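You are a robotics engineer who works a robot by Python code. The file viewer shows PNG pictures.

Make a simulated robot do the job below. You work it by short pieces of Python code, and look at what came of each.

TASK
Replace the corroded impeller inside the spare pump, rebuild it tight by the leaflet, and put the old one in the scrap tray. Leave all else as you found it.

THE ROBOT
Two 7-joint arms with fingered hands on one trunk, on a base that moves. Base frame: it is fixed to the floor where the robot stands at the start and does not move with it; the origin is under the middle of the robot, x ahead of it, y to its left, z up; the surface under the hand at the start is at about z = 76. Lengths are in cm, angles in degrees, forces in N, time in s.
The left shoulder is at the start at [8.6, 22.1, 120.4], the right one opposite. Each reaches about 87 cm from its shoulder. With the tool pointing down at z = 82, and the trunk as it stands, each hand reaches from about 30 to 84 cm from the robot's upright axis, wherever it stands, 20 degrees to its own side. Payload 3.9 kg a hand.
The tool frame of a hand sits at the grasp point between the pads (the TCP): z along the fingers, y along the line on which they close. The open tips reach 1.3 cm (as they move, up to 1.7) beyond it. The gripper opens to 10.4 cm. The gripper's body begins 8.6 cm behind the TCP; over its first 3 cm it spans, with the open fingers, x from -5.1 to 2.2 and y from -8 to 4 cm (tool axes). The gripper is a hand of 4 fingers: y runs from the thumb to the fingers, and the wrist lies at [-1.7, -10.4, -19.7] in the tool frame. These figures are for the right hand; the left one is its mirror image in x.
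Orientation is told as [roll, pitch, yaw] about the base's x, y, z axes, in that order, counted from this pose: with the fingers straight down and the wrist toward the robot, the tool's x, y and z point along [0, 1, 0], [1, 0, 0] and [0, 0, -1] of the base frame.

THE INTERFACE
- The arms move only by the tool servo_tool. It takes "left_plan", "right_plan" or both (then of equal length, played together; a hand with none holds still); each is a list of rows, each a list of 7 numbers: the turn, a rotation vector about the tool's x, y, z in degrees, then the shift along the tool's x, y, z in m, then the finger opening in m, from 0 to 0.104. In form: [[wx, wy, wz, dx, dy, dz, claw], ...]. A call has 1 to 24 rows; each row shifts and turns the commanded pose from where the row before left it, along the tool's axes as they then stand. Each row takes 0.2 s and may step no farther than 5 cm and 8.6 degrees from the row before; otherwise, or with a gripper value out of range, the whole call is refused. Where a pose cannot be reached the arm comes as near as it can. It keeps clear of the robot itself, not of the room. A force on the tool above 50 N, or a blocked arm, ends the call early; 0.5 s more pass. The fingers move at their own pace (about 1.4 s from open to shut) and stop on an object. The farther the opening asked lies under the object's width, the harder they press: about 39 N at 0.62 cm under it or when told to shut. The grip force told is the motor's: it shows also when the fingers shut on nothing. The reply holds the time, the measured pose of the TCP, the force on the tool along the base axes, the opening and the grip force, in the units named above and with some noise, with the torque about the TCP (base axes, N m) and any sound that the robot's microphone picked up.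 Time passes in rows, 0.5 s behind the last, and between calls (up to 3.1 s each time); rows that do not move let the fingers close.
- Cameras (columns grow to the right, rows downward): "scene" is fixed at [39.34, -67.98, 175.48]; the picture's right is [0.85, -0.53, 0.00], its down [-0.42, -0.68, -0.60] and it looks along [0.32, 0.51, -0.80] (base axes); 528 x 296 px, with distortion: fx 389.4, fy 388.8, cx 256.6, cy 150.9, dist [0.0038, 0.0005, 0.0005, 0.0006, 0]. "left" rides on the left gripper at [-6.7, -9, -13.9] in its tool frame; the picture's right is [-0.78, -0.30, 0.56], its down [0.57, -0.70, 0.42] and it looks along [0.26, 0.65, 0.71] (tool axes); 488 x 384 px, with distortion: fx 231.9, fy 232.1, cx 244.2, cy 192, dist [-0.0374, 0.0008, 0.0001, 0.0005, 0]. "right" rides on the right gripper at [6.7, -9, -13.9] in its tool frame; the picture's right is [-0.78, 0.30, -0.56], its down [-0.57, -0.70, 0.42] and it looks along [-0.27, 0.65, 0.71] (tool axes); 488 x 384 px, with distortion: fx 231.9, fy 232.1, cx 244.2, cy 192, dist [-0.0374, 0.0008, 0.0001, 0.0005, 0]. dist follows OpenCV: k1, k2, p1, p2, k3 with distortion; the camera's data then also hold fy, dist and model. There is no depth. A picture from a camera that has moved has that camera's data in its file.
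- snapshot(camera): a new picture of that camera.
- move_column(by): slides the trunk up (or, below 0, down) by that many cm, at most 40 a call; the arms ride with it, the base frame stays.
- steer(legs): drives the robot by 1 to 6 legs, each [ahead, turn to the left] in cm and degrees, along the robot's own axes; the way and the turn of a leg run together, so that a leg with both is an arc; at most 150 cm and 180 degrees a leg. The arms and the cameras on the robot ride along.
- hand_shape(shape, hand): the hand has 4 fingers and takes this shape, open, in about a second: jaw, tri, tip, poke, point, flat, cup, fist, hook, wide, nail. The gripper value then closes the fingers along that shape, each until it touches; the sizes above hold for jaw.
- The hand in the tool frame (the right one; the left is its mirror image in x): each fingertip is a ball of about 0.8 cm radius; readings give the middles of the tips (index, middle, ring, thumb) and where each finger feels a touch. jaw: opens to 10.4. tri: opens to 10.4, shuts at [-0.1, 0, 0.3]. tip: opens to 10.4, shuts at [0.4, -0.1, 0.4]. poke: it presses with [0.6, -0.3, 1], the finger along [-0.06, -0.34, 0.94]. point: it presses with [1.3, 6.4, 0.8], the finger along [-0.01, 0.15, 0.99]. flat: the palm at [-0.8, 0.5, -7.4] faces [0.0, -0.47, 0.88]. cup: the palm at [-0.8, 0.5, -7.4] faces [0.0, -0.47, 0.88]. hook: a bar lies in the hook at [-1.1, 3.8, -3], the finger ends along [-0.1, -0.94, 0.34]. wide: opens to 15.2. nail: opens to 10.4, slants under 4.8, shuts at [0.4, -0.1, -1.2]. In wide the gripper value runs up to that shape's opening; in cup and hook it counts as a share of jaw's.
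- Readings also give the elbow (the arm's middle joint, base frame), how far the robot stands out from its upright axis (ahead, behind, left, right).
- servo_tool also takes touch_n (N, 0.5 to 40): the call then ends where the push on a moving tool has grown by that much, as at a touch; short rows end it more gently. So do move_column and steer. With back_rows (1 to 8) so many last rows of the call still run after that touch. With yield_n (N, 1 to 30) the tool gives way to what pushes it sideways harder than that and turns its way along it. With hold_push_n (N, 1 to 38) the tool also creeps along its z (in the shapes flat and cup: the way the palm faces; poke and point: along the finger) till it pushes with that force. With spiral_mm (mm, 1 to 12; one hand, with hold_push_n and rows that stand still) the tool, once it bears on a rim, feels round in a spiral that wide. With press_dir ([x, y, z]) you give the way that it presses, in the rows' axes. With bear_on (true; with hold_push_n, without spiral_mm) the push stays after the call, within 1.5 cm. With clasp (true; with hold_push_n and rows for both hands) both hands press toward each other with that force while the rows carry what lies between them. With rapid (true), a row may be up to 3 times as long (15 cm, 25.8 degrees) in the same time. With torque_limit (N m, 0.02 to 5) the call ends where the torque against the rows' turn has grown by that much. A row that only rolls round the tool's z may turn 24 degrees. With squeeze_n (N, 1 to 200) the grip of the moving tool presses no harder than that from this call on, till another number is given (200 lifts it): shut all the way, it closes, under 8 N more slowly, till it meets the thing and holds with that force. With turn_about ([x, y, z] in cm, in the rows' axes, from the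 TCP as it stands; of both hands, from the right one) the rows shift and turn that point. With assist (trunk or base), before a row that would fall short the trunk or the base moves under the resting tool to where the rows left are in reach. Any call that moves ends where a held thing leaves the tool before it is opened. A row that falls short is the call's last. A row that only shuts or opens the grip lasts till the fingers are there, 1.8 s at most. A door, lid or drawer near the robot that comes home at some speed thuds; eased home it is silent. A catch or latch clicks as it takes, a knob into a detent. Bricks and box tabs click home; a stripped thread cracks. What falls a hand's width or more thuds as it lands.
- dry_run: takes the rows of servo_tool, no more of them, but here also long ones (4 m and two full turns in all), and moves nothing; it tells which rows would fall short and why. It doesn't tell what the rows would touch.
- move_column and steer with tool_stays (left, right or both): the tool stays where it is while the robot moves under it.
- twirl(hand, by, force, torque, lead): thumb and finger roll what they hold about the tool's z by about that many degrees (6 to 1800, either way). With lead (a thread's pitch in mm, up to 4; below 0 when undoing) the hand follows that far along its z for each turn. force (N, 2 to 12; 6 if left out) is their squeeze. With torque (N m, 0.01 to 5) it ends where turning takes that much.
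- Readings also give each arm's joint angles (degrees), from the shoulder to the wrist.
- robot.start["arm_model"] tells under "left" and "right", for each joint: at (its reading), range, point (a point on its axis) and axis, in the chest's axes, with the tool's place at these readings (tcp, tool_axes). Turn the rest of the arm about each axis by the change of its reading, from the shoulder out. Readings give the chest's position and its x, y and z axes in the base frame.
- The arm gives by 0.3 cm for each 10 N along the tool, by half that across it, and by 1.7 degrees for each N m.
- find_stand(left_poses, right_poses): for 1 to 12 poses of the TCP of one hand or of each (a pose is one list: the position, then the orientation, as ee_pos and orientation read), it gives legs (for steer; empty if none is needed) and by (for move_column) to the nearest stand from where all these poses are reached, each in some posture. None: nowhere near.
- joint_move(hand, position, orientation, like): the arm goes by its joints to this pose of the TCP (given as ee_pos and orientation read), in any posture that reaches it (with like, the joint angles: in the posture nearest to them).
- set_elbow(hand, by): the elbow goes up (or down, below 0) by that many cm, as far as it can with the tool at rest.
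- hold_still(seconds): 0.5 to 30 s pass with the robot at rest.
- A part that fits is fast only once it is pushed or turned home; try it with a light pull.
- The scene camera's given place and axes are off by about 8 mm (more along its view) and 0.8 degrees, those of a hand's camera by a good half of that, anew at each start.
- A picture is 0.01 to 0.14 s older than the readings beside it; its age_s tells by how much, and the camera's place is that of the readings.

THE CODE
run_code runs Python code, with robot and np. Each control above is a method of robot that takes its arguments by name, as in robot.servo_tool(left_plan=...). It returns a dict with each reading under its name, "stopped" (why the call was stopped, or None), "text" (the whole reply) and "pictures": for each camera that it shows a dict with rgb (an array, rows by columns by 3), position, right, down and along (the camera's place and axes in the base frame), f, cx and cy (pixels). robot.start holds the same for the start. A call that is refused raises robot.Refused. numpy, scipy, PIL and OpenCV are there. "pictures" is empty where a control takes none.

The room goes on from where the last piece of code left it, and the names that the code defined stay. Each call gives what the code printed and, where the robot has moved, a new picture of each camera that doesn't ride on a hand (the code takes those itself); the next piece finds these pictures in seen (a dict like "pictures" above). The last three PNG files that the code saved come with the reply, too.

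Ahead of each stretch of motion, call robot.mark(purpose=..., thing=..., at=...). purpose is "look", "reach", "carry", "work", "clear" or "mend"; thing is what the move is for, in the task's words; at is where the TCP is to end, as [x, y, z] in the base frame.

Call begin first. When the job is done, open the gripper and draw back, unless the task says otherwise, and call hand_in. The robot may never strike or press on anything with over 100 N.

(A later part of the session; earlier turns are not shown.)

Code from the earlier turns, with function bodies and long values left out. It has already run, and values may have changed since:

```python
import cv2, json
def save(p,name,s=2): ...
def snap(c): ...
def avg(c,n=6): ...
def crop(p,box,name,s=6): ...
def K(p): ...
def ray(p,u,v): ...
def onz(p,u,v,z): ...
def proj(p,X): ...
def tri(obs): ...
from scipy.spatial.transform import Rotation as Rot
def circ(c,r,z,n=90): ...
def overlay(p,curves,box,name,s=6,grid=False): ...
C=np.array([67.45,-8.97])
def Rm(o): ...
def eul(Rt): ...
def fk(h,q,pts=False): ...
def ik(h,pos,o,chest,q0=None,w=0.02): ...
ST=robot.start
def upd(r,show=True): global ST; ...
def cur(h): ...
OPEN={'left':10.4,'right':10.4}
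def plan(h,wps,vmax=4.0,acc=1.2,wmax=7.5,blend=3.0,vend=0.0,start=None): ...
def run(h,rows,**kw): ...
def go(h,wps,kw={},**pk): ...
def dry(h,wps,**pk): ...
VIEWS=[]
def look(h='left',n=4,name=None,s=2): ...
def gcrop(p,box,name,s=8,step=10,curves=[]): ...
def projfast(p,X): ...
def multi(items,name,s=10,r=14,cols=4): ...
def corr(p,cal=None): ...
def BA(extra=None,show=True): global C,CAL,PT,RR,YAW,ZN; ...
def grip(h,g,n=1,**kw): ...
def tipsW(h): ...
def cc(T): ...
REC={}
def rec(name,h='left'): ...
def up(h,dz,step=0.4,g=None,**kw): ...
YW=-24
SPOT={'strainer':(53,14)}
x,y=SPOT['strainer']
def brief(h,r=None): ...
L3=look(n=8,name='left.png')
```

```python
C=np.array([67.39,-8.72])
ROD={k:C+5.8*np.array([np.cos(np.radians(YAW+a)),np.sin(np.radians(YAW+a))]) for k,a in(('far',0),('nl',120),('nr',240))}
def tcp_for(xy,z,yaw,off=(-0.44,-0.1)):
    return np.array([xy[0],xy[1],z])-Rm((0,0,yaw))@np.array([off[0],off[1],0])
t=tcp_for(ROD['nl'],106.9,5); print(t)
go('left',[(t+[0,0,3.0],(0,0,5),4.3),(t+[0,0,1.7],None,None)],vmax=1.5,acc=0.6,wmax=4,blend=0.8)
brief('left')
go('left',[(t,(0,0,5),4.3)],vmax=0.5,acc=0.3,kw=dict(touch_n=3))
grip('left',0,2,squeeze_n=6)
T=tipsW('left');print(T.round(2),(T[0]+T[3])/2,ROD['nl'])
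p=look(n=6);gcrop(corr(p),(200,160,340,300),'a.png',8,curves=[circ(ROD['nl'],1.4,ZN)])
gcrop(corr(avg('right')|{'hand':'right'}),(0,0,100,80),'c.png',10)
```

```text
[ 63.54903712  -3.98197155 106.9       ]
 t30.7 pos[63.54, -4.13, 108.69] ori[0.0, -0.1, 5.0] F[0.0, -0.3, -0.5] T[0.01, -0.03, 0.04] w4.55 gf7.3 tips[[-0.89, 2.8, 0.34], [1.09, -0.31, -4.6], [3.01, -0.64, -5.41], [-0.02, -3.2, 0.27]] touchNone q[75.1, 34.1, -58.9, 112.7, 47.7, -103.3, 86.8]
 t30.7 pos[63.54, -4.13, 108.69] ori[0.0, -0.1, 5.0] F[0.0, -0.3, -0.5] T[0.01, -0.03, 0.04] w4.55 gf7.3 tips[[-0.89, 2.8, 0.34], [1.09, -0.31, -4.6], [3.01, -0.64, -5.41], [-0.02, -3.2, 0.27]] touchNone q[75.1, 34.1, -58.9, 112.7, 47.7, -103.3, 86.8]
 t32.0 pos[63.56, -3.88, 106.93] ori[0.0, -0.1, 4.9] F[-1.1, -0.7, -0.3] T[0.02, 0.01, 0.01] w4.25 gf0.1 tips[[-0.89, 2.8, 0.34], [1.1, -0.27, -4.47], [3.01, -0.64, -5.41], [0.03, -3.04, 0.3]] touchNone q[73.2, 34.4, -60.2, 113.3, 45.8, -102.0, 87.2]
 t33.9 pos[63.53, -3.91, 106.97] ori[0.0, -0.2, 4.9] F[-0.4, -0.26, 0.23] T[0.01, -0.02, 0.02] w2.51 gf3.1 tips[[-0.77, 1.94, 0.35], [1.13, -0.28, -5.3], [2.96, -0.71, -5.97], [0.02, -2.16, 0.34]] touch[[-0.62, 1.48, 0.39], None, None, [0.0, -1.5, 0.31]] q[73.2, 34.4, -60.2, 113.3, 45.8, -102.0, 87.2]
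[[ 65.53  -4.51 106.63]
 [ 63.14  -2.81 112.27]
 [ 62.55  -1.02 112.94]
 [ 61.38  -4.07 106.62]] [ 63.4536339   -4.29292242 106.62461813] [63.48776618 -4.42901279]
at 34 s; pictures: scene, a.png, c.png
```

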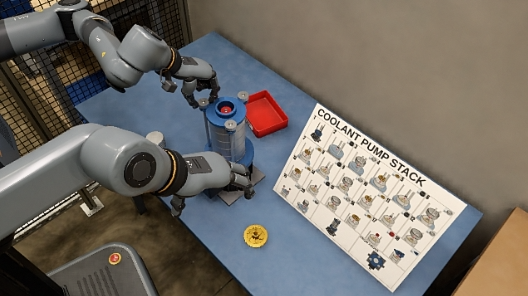

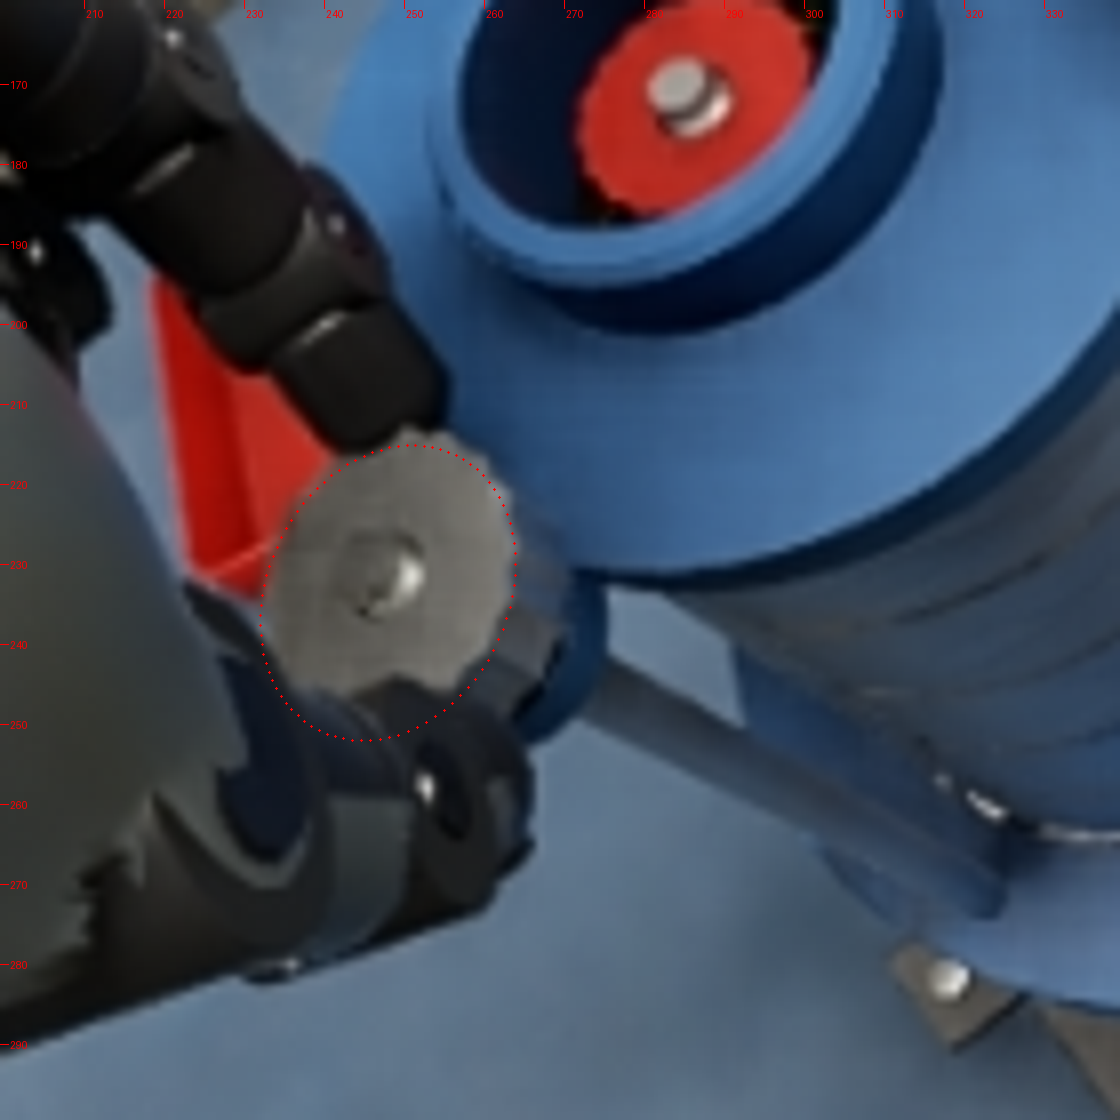

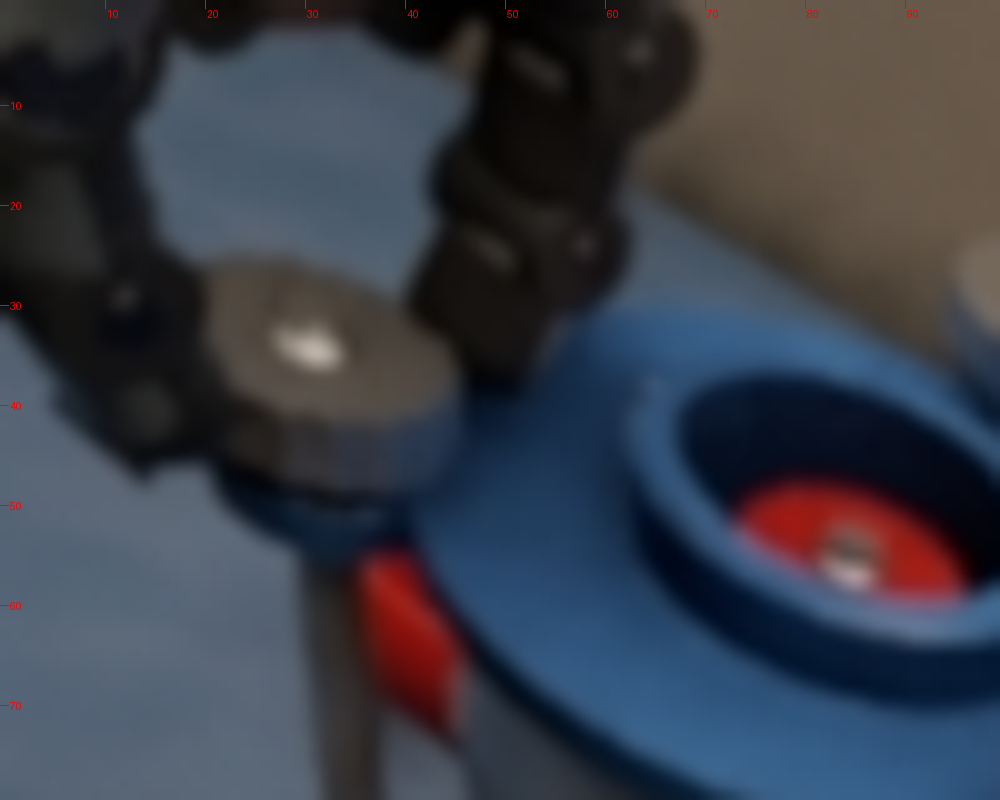

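```python
rec('nl_seated'); Rb=avg('right',8)|{'hand':'right'}
robot.mark(purpose='work',thing='near left thumb nut',at=[63.53,-3.95,107.1])
r=upd(robot.twirl(hand='left',by=-360,force=8,lead=-1.0)); print(r['text'])
p=look(n=6);gcrop(corr(p),(200,160,340,300),'a.png',8,curves=[circ(ROD['nl'],1.4,ZN)])
Ra_=avg('right',8)|{'hand':'right'}
gcrop(corr(Ra_),(0,0,100,80),'c.png',10)
```

```text
time: 85.8
left_ee_pos: [63.4, -4.22, 107.03]
left_orientation: [-0.6, 0.0, 5.2]
left_wrist_force: [-0.2, -1.2, 0.9]
left_mean force: [1.4, -0.16, 6.03]
left_wrist_torque: [0.03, -0.02, -0.02]
left_grip_width: 3.69
left_gripper_force: 0.0
left_shape: tip
left_fingertips: [[-0.9, 2.53, 0.35], [1.14, -0.41, -4.66], [3.05, -0.65, -5.44], [-0.05, -2.76, 0.25]]
left_joint angles: [102.1, 45.6, -87.8, 115.8, 66.0, -79.6, 101.8]
left_elbow: [43.73, 30.36, 131.05]
right_ee_pos: [50.1, -34.93, 117.59]
right_orientation: [0.0, 0.0, 0.0]
right_wrist_force: [0.1, 0.0, 0.2]
right_mean force: [-0.15, -0.12, 0.02]
right_wrist_torque: [0.01, 0.0, 0.0]
right_grip_width: 10.36
right_gripper_force: 0.1
right_shape: jaw
right_fingertips: [[1.24, 5.94, 0.35], [-1.08, 6.01, 0.49], [-3.54, 6.06, 0.03], [0.02, -5.97, 0.07]]
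right_joint angles: [54.8, 146.7, -37.2, 142.2, 121.4, -46.6, 28.0]
right_elbow: [4.44, -41.02, 138.75]
trunk travel left (down, up): [-65.1, 28.9]
robot x, y, heading: [8.88, -0.08, 0.0]
stands out: [60.0, 23.5, 37.0, 48.7]
chest position: [8.59, -0.06, 119.75]
chest axes: [[1.0, 0.0, -0.0001], [0.0, 1.0, 0.0001], [0.0001, -0.0001, 1.0]]
fingers rolled: -360.0
strokes: 7
at 86 s; pictures: scene, a.png, c.png
```

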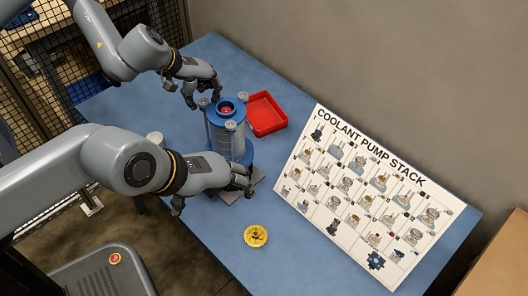

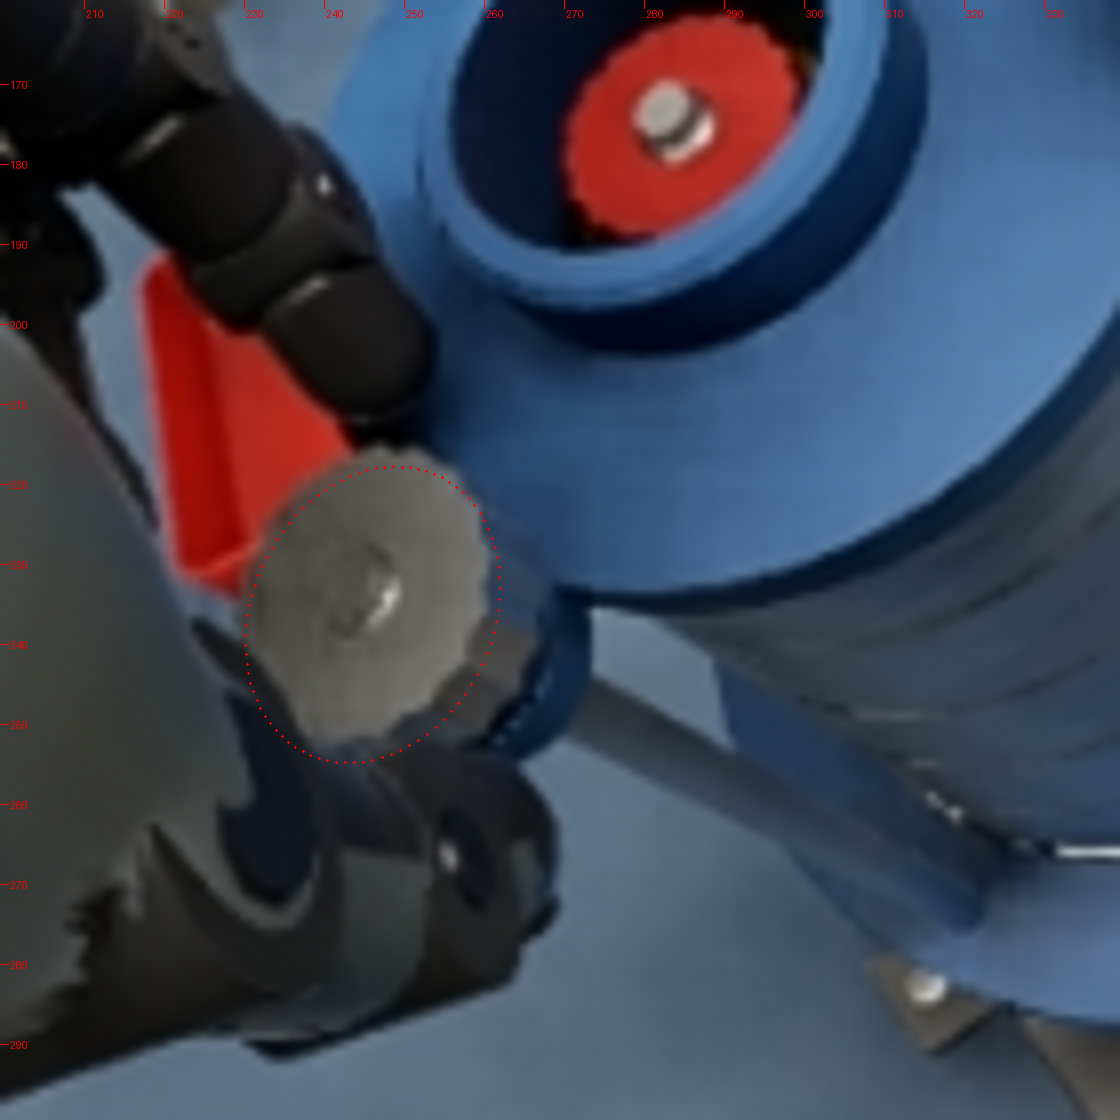

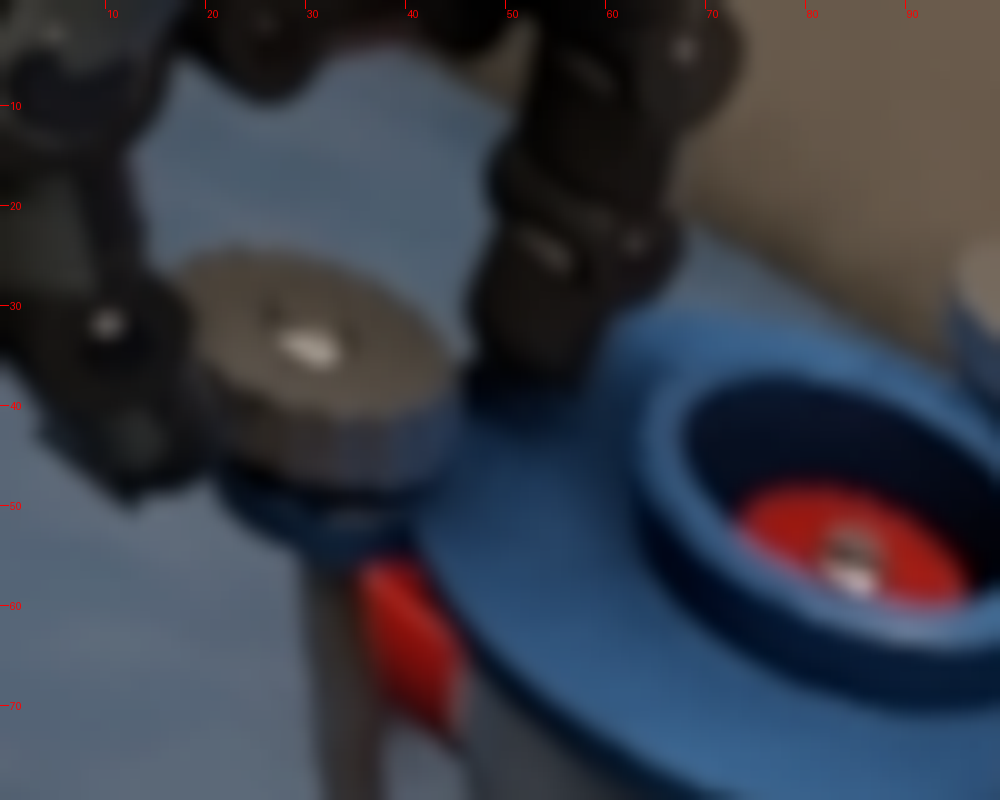

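```python
import time
def shift(pa,pb,box,m=4,s=8):
    g=lambda p:cv2.resize(np.array(p['rgb'],np.float32),None,fx=s,fy=s,interpolation=cv2.INTER_CUBIC)
    A=g(pa)[box[1]*s:box[3]*s,box[0]*s:box[2]*s];B=g(pb)[(box[1]-m)*s:(box[3]+m)*s,(box[0]-m)*s:(box[2]+m)*s]
    r=cv2.matchTemplate(B,A,cv2.TM_CCOEFF_NORMED);_,mx,_,l=cv2.minMaxLoc(r);return np.array(l)/s-m,round(mx,3)
print(shift(Rb,Ra_,(24,37,43,49)),shift(Rb,Ra_,(70,40,105,72)),shift(Rb,Ra_,(100,70,126,98)))
print(proj(corr(Rb),[[*ROD['nl'],106.8],[*ROD['nl'],107.8]]))
```

```text
(array([ 0.25, -0.5 ]), 0.992) (array([0.25 , 0.375]), 0.997) (array([0.  , 0.25]), 0.997)
[[28.65481145 33.4027005 ]
 [27.98320166 25.81872141]]
at 86 s; pictures: none, as the robot has not moved
```

```python
def rview(name='c.png',box=(0,0,140,110),s=8):
    p=avg('right',6)|{'hand':'right'}; gcrop(corr(p),box,name,s); return p
t0=time.time()
r=upd(robot.twirl(hand='left',by=-1800,force=8,lead=-1.1)); brief('left'); print(time.time()-t0)
p=look(n=6);gcrop(corr(p),(200,160,340,300),'a.png',8)
Rc=rview()
print(shift(Rb,Rc,(24,37,43,49),m=10),shift(Rb,Rc,(70,40,105,72)))
```

```text
t149.8 pos[63.68, -4.09, 108.37] ori[-1.4, 0.3, 96.5] F[1.5, 1.3, 1.9] T[0.04, -0.01, -0.02] w0.03 gf5.4 tips[[-0.66, 0.71, 0.47], [1.14, -0.41, -4.66], [3.05, -0.65, -5.44], [-0.01, -0.71, 0.35]] touch[[-0.48, 0.79, 1.2], None, None, None] q[113.3, 16.5, -92.0, 71.3, 109.4, -114.7, 168.2]
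  STOP: the grip shut on nothing
  extra {'fingers rolled': -631.0, 'strokes': 8}
188.56073999404907
(array([-0.375, -1.375]), 0.81) (array([0.5, 0.5]), 0.924)
at 150 s; pictures: scene, a.png, c.png
```

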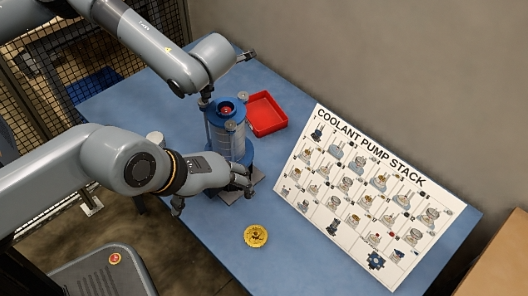

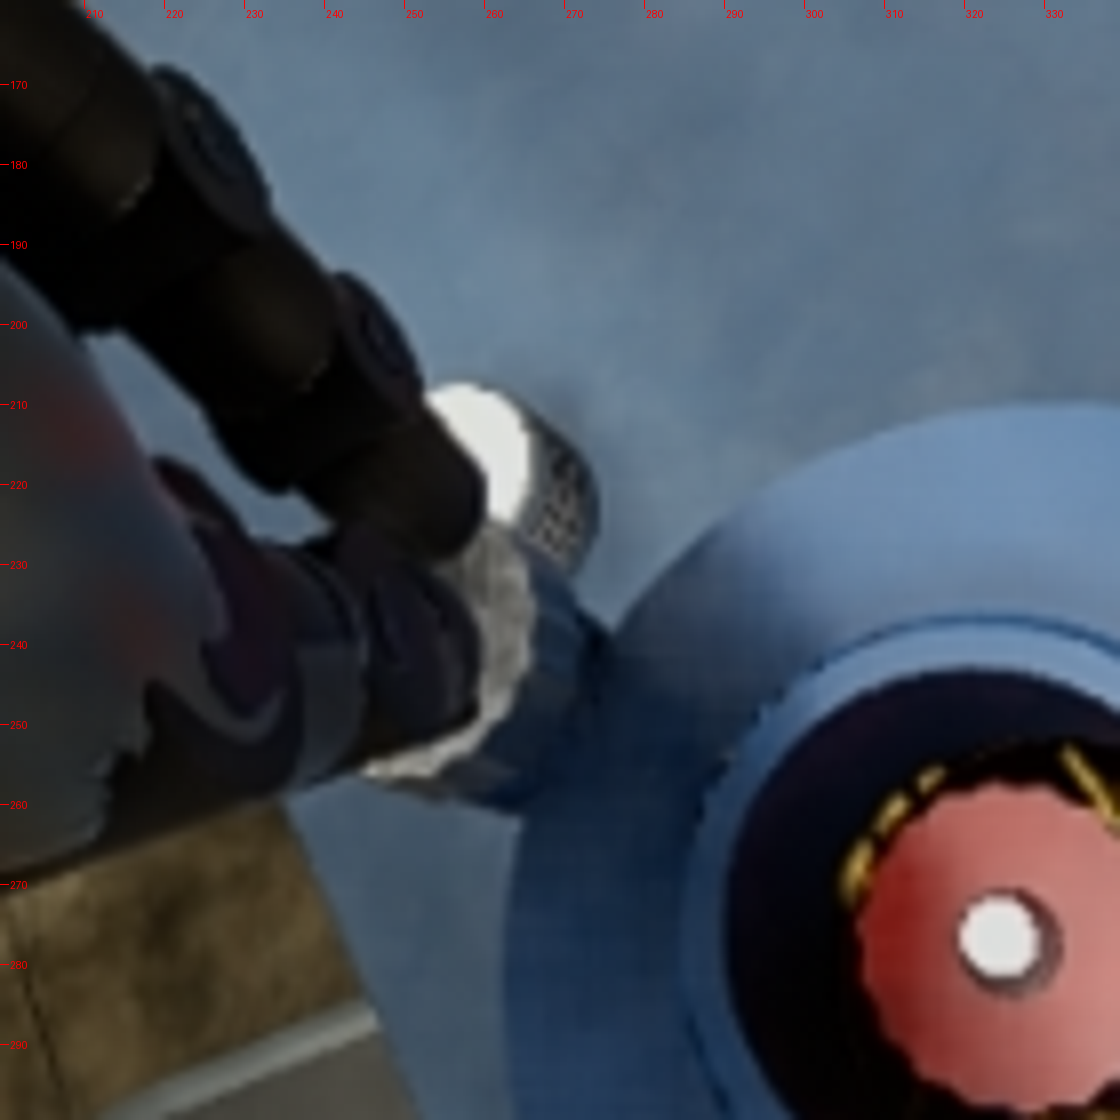

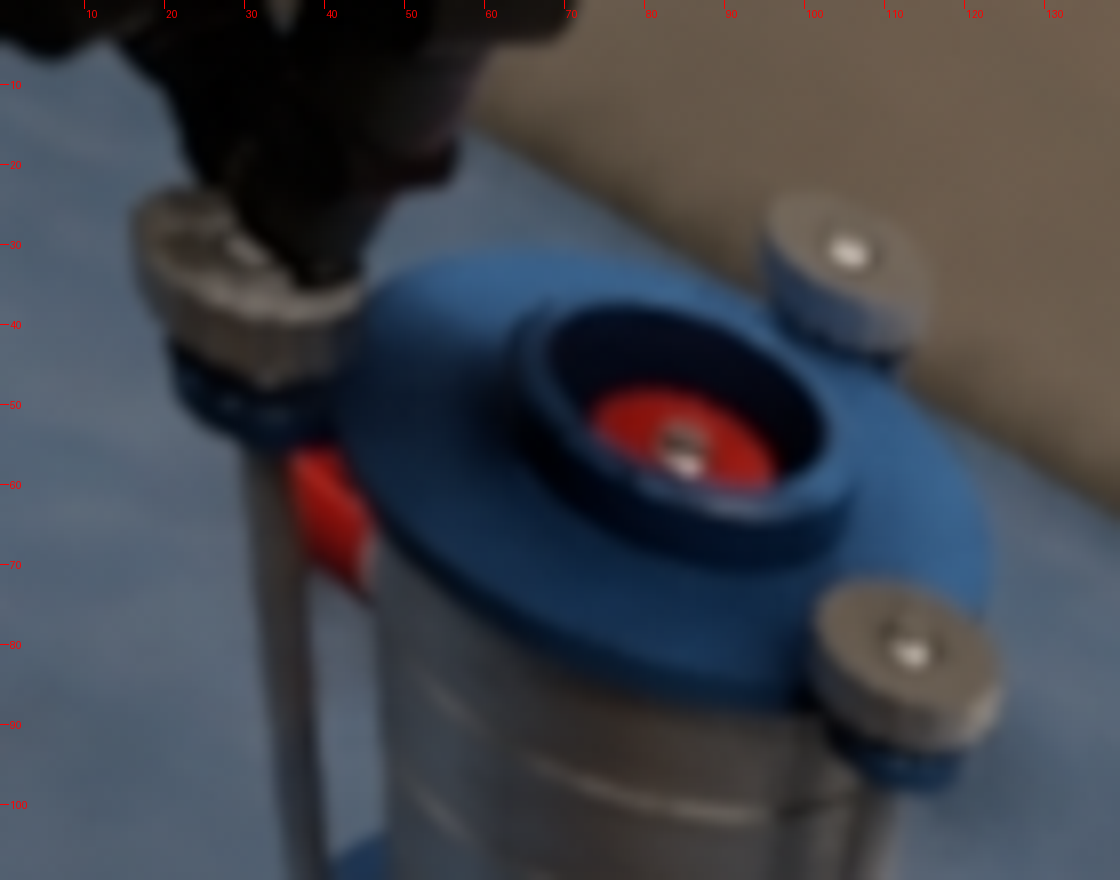

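```python
ch=np.array(ST['chest position'])
for k in('nl','far','nr'):
    q=np.array(ST['left_joint angles']); print(k)
    for yw in range(90,-151,-30):
        t=tcp_for(ROD[k],107,yw,(-0.38,-0.1)); q,e,mg=ik('left',t,(0,0,yw),ch,q); print('  ',yw,q.round(0),round(e,2),round(mg),(fk('left',q,1)[2][3]+ch).round(0))
rows=[[0,0,22,0,0,0,0.04]]*10
print(robot.dry_run(left_plan=rows)['text'])
print(ST['text'])
```

```text
nl
   90 [ 127.   12. -112.   73.  126. -100.  157.] 0.0 15 [ 41.  12. 137.]
   60 [ 126.   24. -107.   93.  106.  -90.  142.] 0.0 25 [ 41.  17. 139.]
   30 [117.  37. -99. 108.  83. -84. 124.] 0.0 31 [ 43.  24. 136.]
   0 [102.  47. -88. 116.  66. -76.  97.] 0.0 28 [ 43.  31. 131.]
   -30 [ 88.  52. -75. 117.  65. -65.  61.] 0.0 27 [ 43.  35. 126.]
   -60 [ 80.  51. -64. 110.  83. -59.  18.] 0.0 34 [ 43.  36. 122.]
   -90 [ 77.  43. -55.  97. 102. -70. -24.] 0.0 45 [ 44.  33. 120.]
   -120 [ 83.  35. -57.  78. 118. -85. -58.] 0.0 30 [ 46.  28. 122.]
   -150 [  93.   24.  -66.   58.  128. -102.  -90.] 0.0 13 [ 46.  21. 125.]
far
   90 [ 107.  -10.  -92.   21.   90. -113.  135.] 1.79 2 [ 41.   4. 124.]
   60 [ 114.    8. -103.   57.   96.  -96.  125.] 0.0 19 [ 43.  11. 131.]
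   30 [110.  24. -96.  80.  79. -83. 109.] 0.0 32 [ 45.  19. 132.]
   0 [ 99.  34. -85.  90.  66. -73.  83.] 0.0 42 [ 46.  25. 128.]
   -30 [ 88.  38. -74.  90.  68. -62.  47.] 0.0 53 [ 46.  29. 124.]
   -60 [ 83.  34. -62.  81.  85. -62.   3.] 0.0 53 [ 46.  28. 121.]
   -90 [ 85.  24. -54.  59. 102. -76. -41.] 0.0 39 [ 47.  23. 121.]
   -120 [ 95.   4. -34.  21.  91. -99. -82.] 1.43 16 [ 45.  12. 124.]
   -150 [  96.    2.  -36.   21.   91. -111. -105.] 5.07 4 [ 45.  11. 124.]
nr
   90 [ 115.  -18. -102.   21.  110. -115.  143.] 0.85 0 [ 38.   1. 125.]
   60 [ 122.    2. -102.   62.  105.  -97.  134.] 0.0 18 [ 41.   8. 133.]
   30 [118.  17. -98.  84.  87. -85. 119.] 0.0 30 [ 43.  14. 134.]
   0 [107.  28. -89.  96.  70. -75.  96.] 0.0 40 [ 45.  21. 131.]
   -30 [ 94.  34. -79.  99.  66. -65.  63.] 0.0 45 [ 46.  26. 126.]
   -60 [ 86.  33. -68.  94.  80. -59.  20.] 0.0 50 [ 46.  27. 123.]
   -90 [ 84.  25. -58.  78.  98. -69. -24.] 0.0 46 [ 47.  24. 121.]
   -120 [ 91.  13. -56.  51. 113. -87. -63.] 0.0 28 [ 46.  17. 123.]
   -150 [  98.   -6.  -33.   21.   91. -110.  -98.] 1.91 5 [ 43.   7. 124.]
every row is in reach
left fingertips at the last pose, as now bent (base frame): [[62.7, -4.4, 107.7], [64.6, -4.4, 112.9], [66.4, -5.2, 113.7], [64.0, -3.6, 108.0]]
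time: 149.8
left_ee_pos: [63.68, -4.09, 108.37]
left_orientation: [-1.4, 0.3, 96.5]
left_wrist_force: [1.5, 1.3, 1.9]
left_wrist_torque: [0.04, -0.01, -0.02]
left_grip_width: 0.03
left_gripper_force: 5.4
left_shape: tip
left_fingertips: [[-0.66, 0.71, 0.47], [1.14, -0.41, -4.66], [3.05, -0.65, -5.44], [-0.01, -0.71, 0.35]]
left_touch: [[-0.48, 0.79, 1.2], -, -, -]
left_joint angles: [113.3, 16.5, -92.0, 71.3, 109.4, -114.7, 168.2]
left_elbow: [44.02, 14.83, 132.28]
right_ee_pos: [50.07, -34.91, 117.61]
right_orientation: [0.0, 0.0, 0.0]
right_wrist_force: [-0.6, -0.3, 0.4]
right_wrist_torque: [-0.01, -0.01, 0.02]
right_grip_width: 10.36
right_gripper_force: 0.1
right_shape: jaw
right_fingertips: [[1.24, 5.94, 0.35], [-1.08, 6.01, 0.49], [-3.54, 6.06, 0.03], [0.02, -5.97, 0.07]]
right_joint angles: [54.9, 146.7, -37.0, 142.0, 121.5, -46.8, 27.9]
right_elbow: [4.75, -41.13, 138.45]
trunk travel left (down, up): [-65.0, 29.0]
robot x, y, heading: [8.89, -0.08, 0.0]
stands out: [64.3, 23.5, 28.9, 48.7]
chest position: [8.53, -0.04, 119.75]
chest axes: [[1.0, 0.0, 0.0002], [0.0, 1.0, -0.0001], [-0.0002, 0.0001, 1.0]]
fingers rolled: -631.0
strokes: 8
stopped: the grip shut on nothing
at 150 s; pictures: scene
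```

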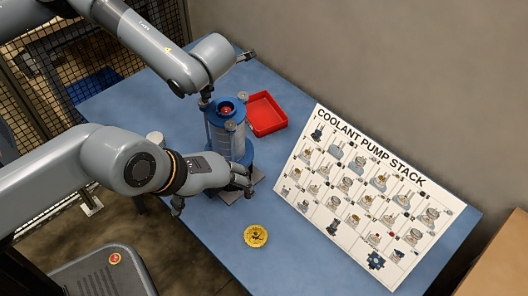

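```python
OFF=np.array([-0.38,-0.1,0])
def prof(A,wm=20,a=7):
    n=1
    while True:
        v=np.array([min(wm,a*(i+0.8),a*(n-i-0.2)) for i in range(n)])
        if v.sum()>=abs(A): break
        n+=1
    return v/v.sum()*A
def rollrows(A,g,dz=0,wm=20,a=7):
    return [[0,0,float(w),0,0,float(dz*w/A/100),g/100] for w in prof(A,wm,a)]
def mid(h='left'):
    p,Rr=cur(h); return p+Rr@OFF
robot.mark(purpose='mend',thing='near left thumb nut',at=list(tcp_for(ROD['nl'],106.9,-115,OFF)))
rows=[[0,0,0,0,0,-0.003,0.03]]+rollrows(196,4.0)
r=run('left',rows,turn_about=list(OFF))
t=tcp_for(ROD['nl'],106.9,-115,OFF)
go('left',[(t+[0,0,1.2],(0,0,-115),4.0),(t,None,None)],vmax=0.8,acc=0.4,wmax=6,blend=0.4)
print(mid(),ROD['nl'])
p=look(n=4);gcrop(corr(p),(200,160,340,300),'a.png',6);rview();
```

```text
t153.1 pos[64.4, -4.27, 108.57] ori[1.5, -0.2, -99.5] F[-0.3, -0.4, 0.2] T[-0.02, 0.0, 0.04] w4.06 gf0.1 tips[[-0.82, 2.68, 0.35], [1.14, -0.41, -4.66], [3.05, -0.65, -5.44], [0.0, -2.86, 0.39]] touchNone q[93.3, 46.9, -72.6, 90.1, 123.7, -63.6, -41.7]
 t154.6 pos[63.75, -4.93, 106.93] ori[-0.1, 0.3, -115.0] F[-0.8, 0.2, -0.2] T[0.02, 0.02, 0.0] w4.06 gf0.1 tips[[-0.82, 2.68, 0.35], [1.14, -0.41, -4.66], [3.05, -0.65, -5.44], [0.0, -2.86, 0.39]] touchNone q[91.5, 39.6, -70.2, 80.5, 127.6, -74.8, -57.6]
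[ 63.44786334  -4.67877892 106.93118681] [63.48776618 -4.42901279]
at 155 s; pictures: scene, a.png, c.png
```

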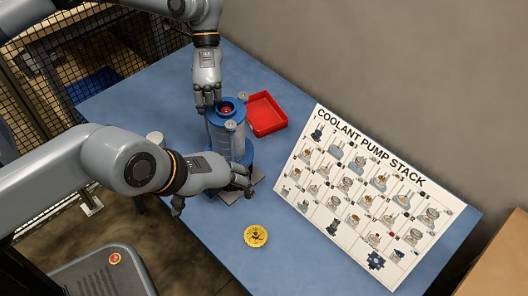

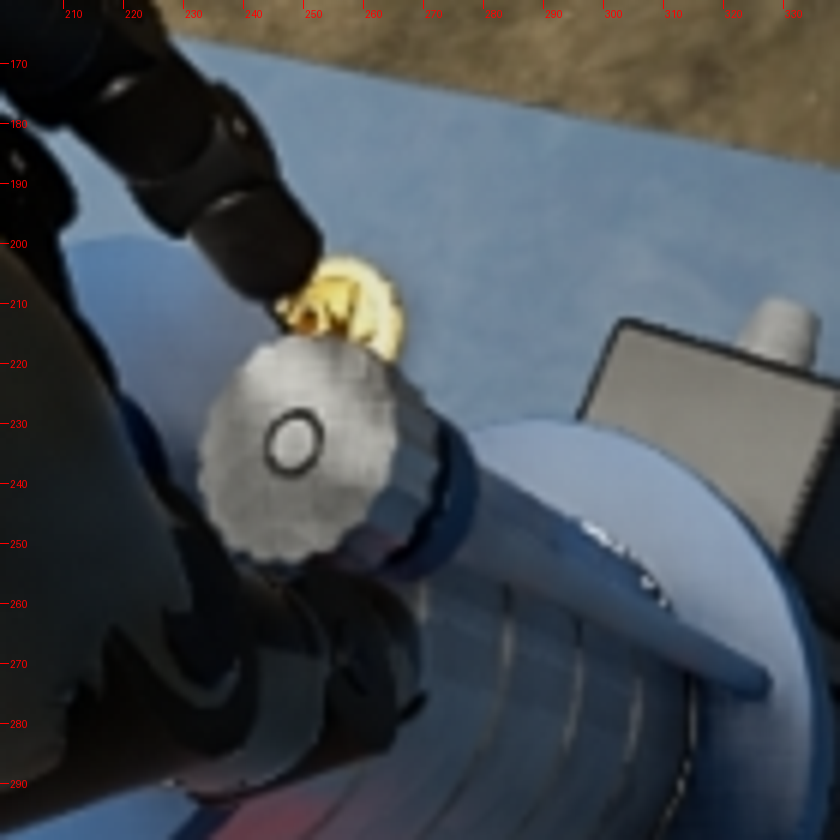

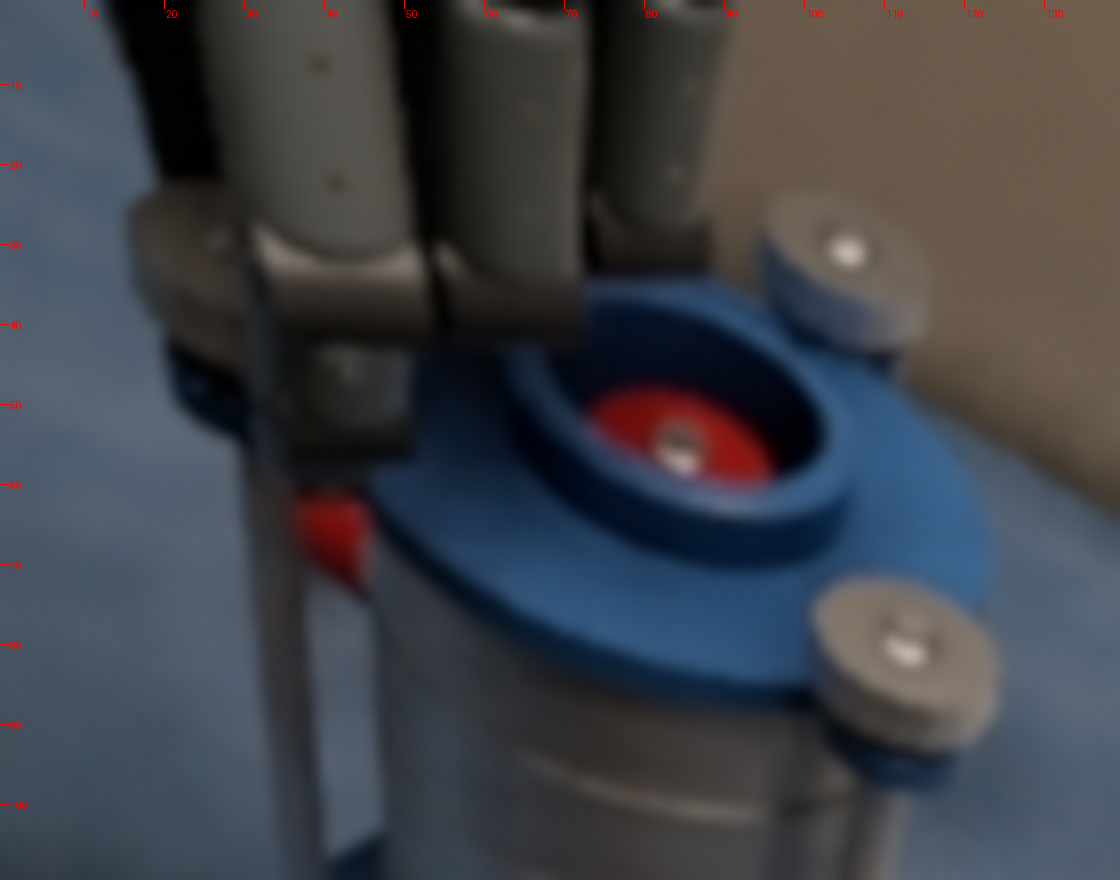

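```python
import re,ast
def drytips(h,row):
    r=robot.dry_run(**{h+'_plan':[row]}); t=r['text']
    return np.array(ast.literal_eval(re.search(r'\(base frame\): (\[\[.*\]\])',t).group(1)))
g=OPEN['left']/100
T0=drytips('left',[0,0,0,0,0,0,g]);print(T0,tipsW('left').round(2))
for d in np.eye(3): print((drytips('left',[0,0,0,*d,g])-T0).mean(0)/100)
print(cur('left'))
```

```text
[[ 61.8  -6.9 106.5]
 [ 64.9  -4.9 111.5]
 [ 66.8  -5.5 112.3]
 [ 65.   -2.2 106.6]] [[ 61.87  -7.01 106.57]
 [ 64.95  -5.07 111.59]
 [ 66.79  -5.66 112.37]
 [ 64.96  -2.34 106.55]]
[ 0.906   -0.42225 -0.002  ]
[-0.42275 -0.90625 -0.0035 ]
[-1.00e-03  4.75e-03 -1.00e+00]
(array([ 63.75,  -4.93, 106.93]), array([[ 9.06310269e-01, -4.22612469e-01,  6.31005874e-04],
       [-4.22609336e-01, -9.06295364e-01,  5.48299521e-03],
       [-1.74530444e-03, -5.23596383e-03, -9.99984769e-01]]))
at 155 s; pictures: scene
```

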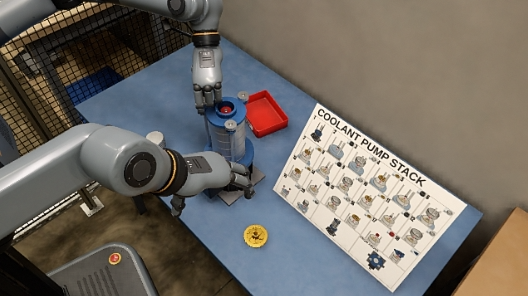

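```python
def cmd(h='left'):
    g=OPEN[h]/100; tp=np.array(ST[h+'_fingertips']); A=[];B=[]
    for d in [(30.13,30.37,30.21),(-30.17,-30.04,30.09),(30.02,-30.28,-30.33),(-30.26,30.15,-30.06)]:
        d=np.array(d); B.append(drytips(h,[0,0,0,*(d/100),g])); A.append(tp+d)
    A=np.vstack(A);B=np.vstack(B);a=A.mean(0);b=B.mean(0)
    U,_,Vt=np.linalg.svd((B-b).T@(A-a));Rr=U@np.diag([1,1,np.linalg.det(U@Vt)])@Vt
    return b-Rr@a,Rr
def go(h,wps,kw={},**pk): return run(h,plan(h,wps,start=cmd(h),**pk),**kw)
t0=time.time();c=cmd();print(c[0],eul(c[1]),time.time()-t0)
def row_to(start,p,o,g):
    p0,Ra=start; w=Rot.from_matrix(Ra.T@Rm(o)).as_rotvec(degrees=True); d=Ra.T@(np.array(p)-p0)/100
    return [*map(float,w),*map(float,d),g/100]
def mstart(h='left'):
    p,Rr=cmd(h); return p+Rr@OFF,Rr
robot.mark(purpose='work',thing='near left thumb nut',at=list(tcp_for(ROD['nl'],107,40,OFF)))
rows=[row_to(mstart(),[*ROD['nl'],106.9],(0,0,-115),4.0),[0,0,0,0,0,0,0]]+rollrows(-155,0,dz=-0.043)+[[0]*7]*2
run('left',rows,turn_about=list(OFF),squeeze_n=10)
print(mid(),ROD['nl']);c=cmd();print(c[0],eul(c[1]))
p=look(n=4);gcrop(corr(p),(200,160,340,300),'a.png',6);rview();
```

```text
[ 63.70151157  -4.76813353 106.88823443] [  -0.12231564    0.20612628 -114.99675578] 1.990142822265625
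 t158.5 pos[63.45, -3.87, 106.83] ori[-0.4, -0.1, 40.0] F[-0.11, 5.53, 0.31] T[0.05, -0.02, -0.03] w2.23 gf9.9 tips[[-0.8, 1.61, 0.39], [1.14, -0.17, -5.75], [3.03, -0.35, -6.38], [0.05, -2.12, 0.19]] touch[[-0.7, 1.04, 0.4], None, None, [0.05, -1.53, 0.19]] q[119.3, 33.2, -100.8, 104.7, 88.4, -87.0, 131.4]
[ 63.61764546  -4.22537143 106.83247834] [63.48776618 -4.42901279]
[ 63.35005246  -4.11822465 106.96481596] [1.03617771e-02 1.16482131e-02 3.99756991e+01]
at 158 s; pictures: scene, a.png, c.png
```

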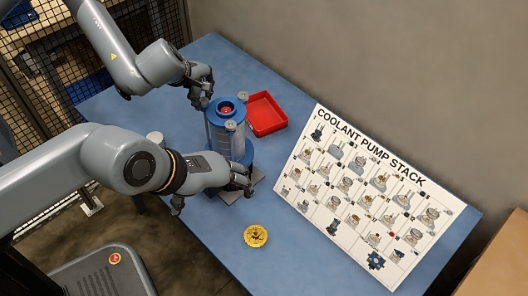

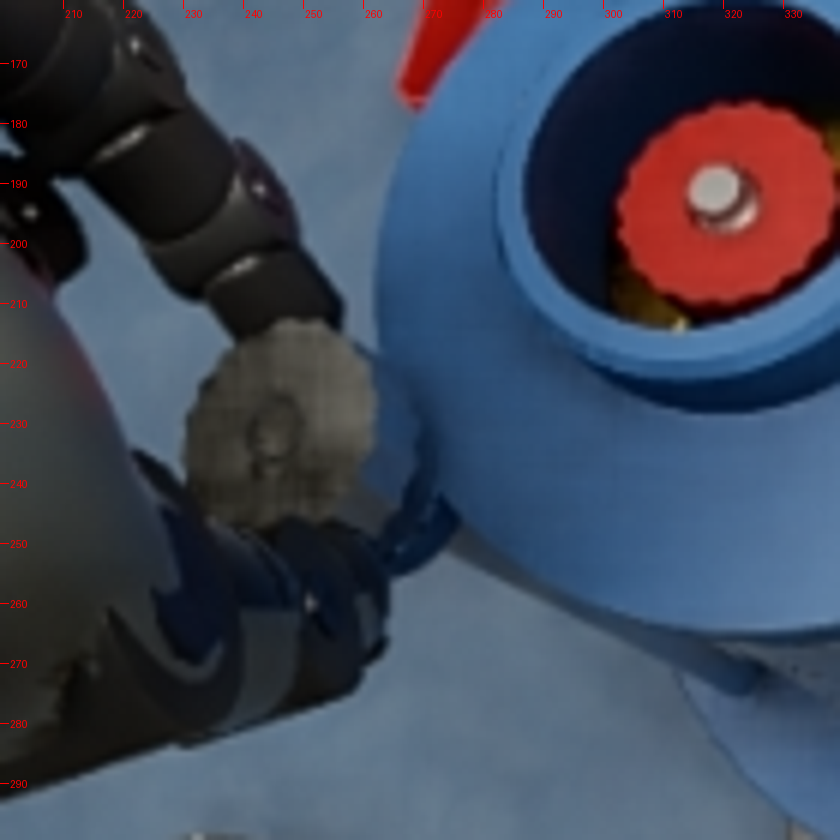

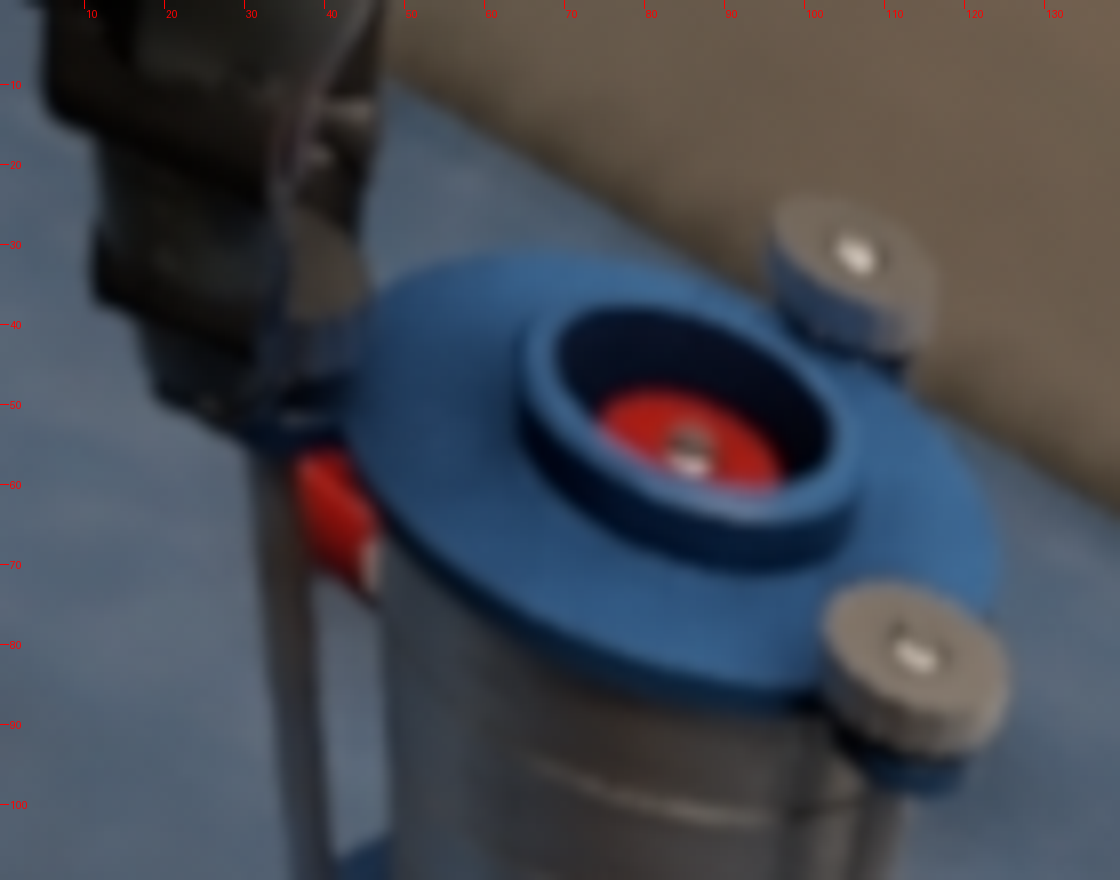

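```python
run('left',[[0,0,0,0,0.0005,-0.0015,0],[0,0,0,0,0.0005,-0.0015,0]]+[[0]*7]*3)
p=look(n=4);gcrop(corr(p),(200,160,340,300),'a.png',6);rview();
```

```text
t159.5 pos[63.45, -3.82, 107.02] ori[-0.3, 0.0, 40.0] F[-1.47, 5.02, -3.98] T[0.01, -0.01, -0.03] w2.22 gf10.4 tips[[-0.8, 1.61, 0.39], [1.14, -0.17, -5.75], [3.03, -0.35, -6.38], [0.06, -2.24, 0.29]] touch[[-0.67, 1.13, 0.4], None, None, [-0.14, -1.55, 0.3]] q[119.4, 33.4, -100.7, 104.7, 88.6, -87.2, 131.1]
at 160 s; pictures: scene, a.png, c.png
```

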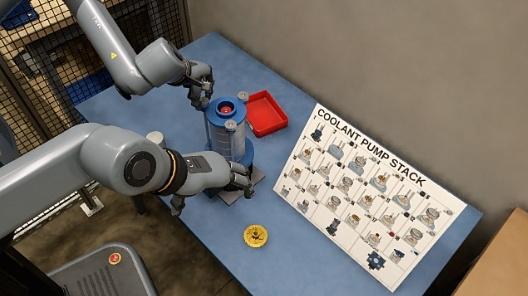

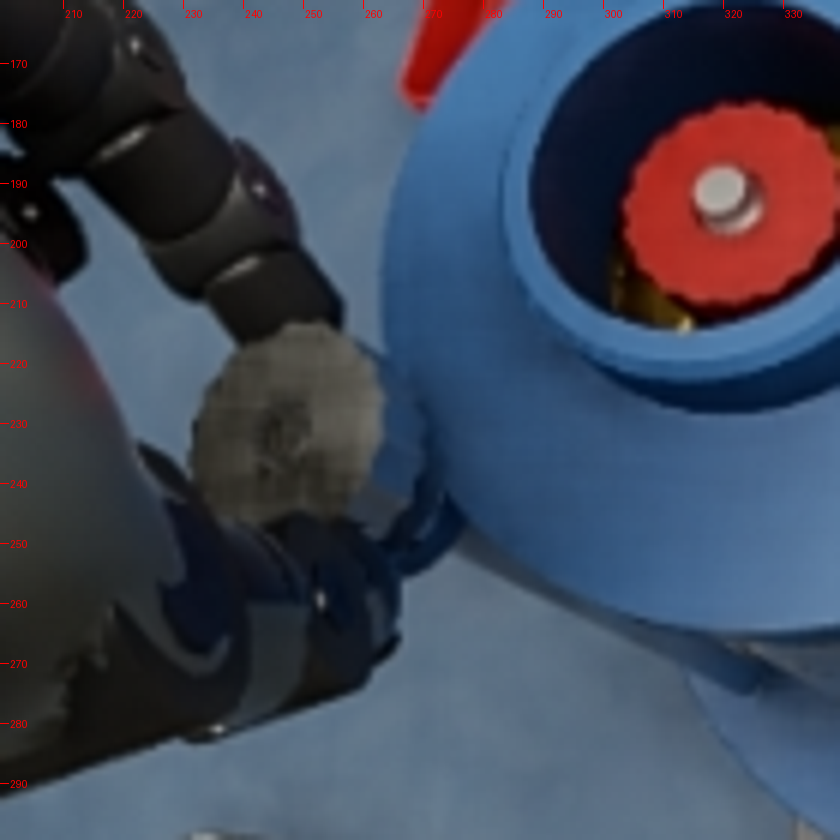

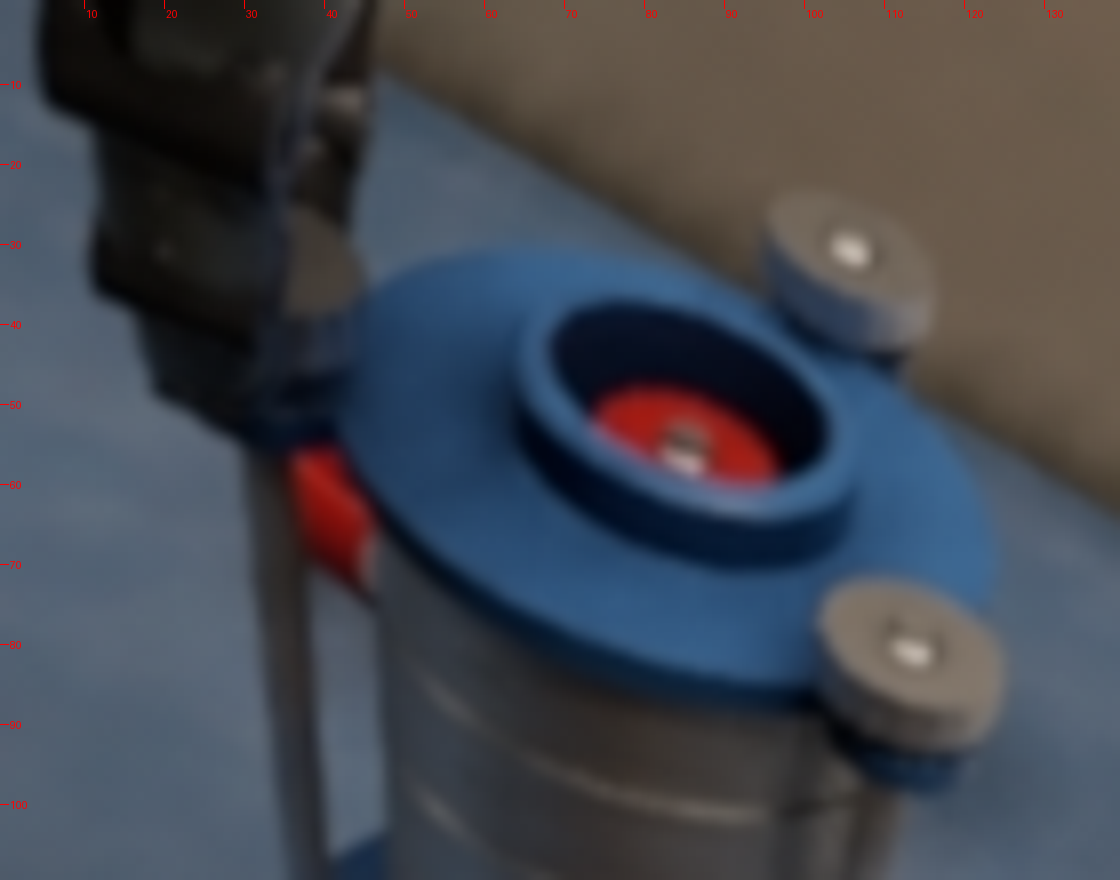

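```python
OFF=np.array([-0.38,-0.2,0])
def apply_rows(start,rows):
    p,Rr=start
    for r_ in rows:
        p=p+Rr@np.array(r_[3:6])*100; Rr=Rr@Rot.from_rotvec(r_[:3],degrees=True).as_matrix()
    return p,Rr
def stroke(xy,z,y0,y1,dz,gopen=3.5,sq=10,h='left',first=False,still=2,**kw):
    st=mstart(h); rows=[]
    yn=eul(st[1])[2]
    if not first:
        rows.append([0,0,0,0,0,0,gopen/100])
        back=rollrows(yn-y0,gopen,dz=st[0][2]-z,wm=22,a=8)
        rows+=back[:-1]
    rows.append(row_to(apply_rows(st,rows),[*xy,z],(0,0,y0),gopen))
    rows.append([0]*7)
    rows+=rollrows(y0-y1,0,dz=-dz)+[[0]*7]*still
    assert len(rows)<=24,len(rows)
    r=upd(getattr(robot,'servo_tool')(**{h+'_plan':rows},turn_about=list(OFF),squeeze_n=sq,**kw)); OPEN[h]=0
    T=tipsW(h);m=(T[0]+T[3])/2;F=r.get(h+'_mean force') or r[h+'_wrist_force']
    print(f"t{r['time']} z{z:.2f} mid{m.round(2)} ori{r[h+'_orientation']} F{F} T{r[h+'_wrist_torque']} w{r[h+'_grip_width']} {r.get('heard','')} {r['stopped'] or ''}")
    return r,F
z=106.97
for i in range(6):
    r,F=stroke((63.47,-4.3),z,-115,40,0.043+0.28); z+=0.043
    if r['stopped'] or F[2]>-1.6 or r['left_grip_width']<1.8: break
p=look(n=4);gcrop(corr(p),(200,160,340,300),'a.png',6);rview();
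```

```text
t167.7 z106.97 mid[ 63.47  -4.16 106.87] ori[-0.4, 0.1, 40.0] F[-0.65, 2.31, -2.64] T[0.04, 0.0, -0.04] w2.14  
t174.8 z107.01 mid[ 63.45  -4.26 107.04] ori[-0.1, -0.2, 40.1] F[-0.4, 2.71, -0.77] T[-0.01, -0.02, 0.01] w2.05
at 175 s; pictures: scene, a.png, c.png
```

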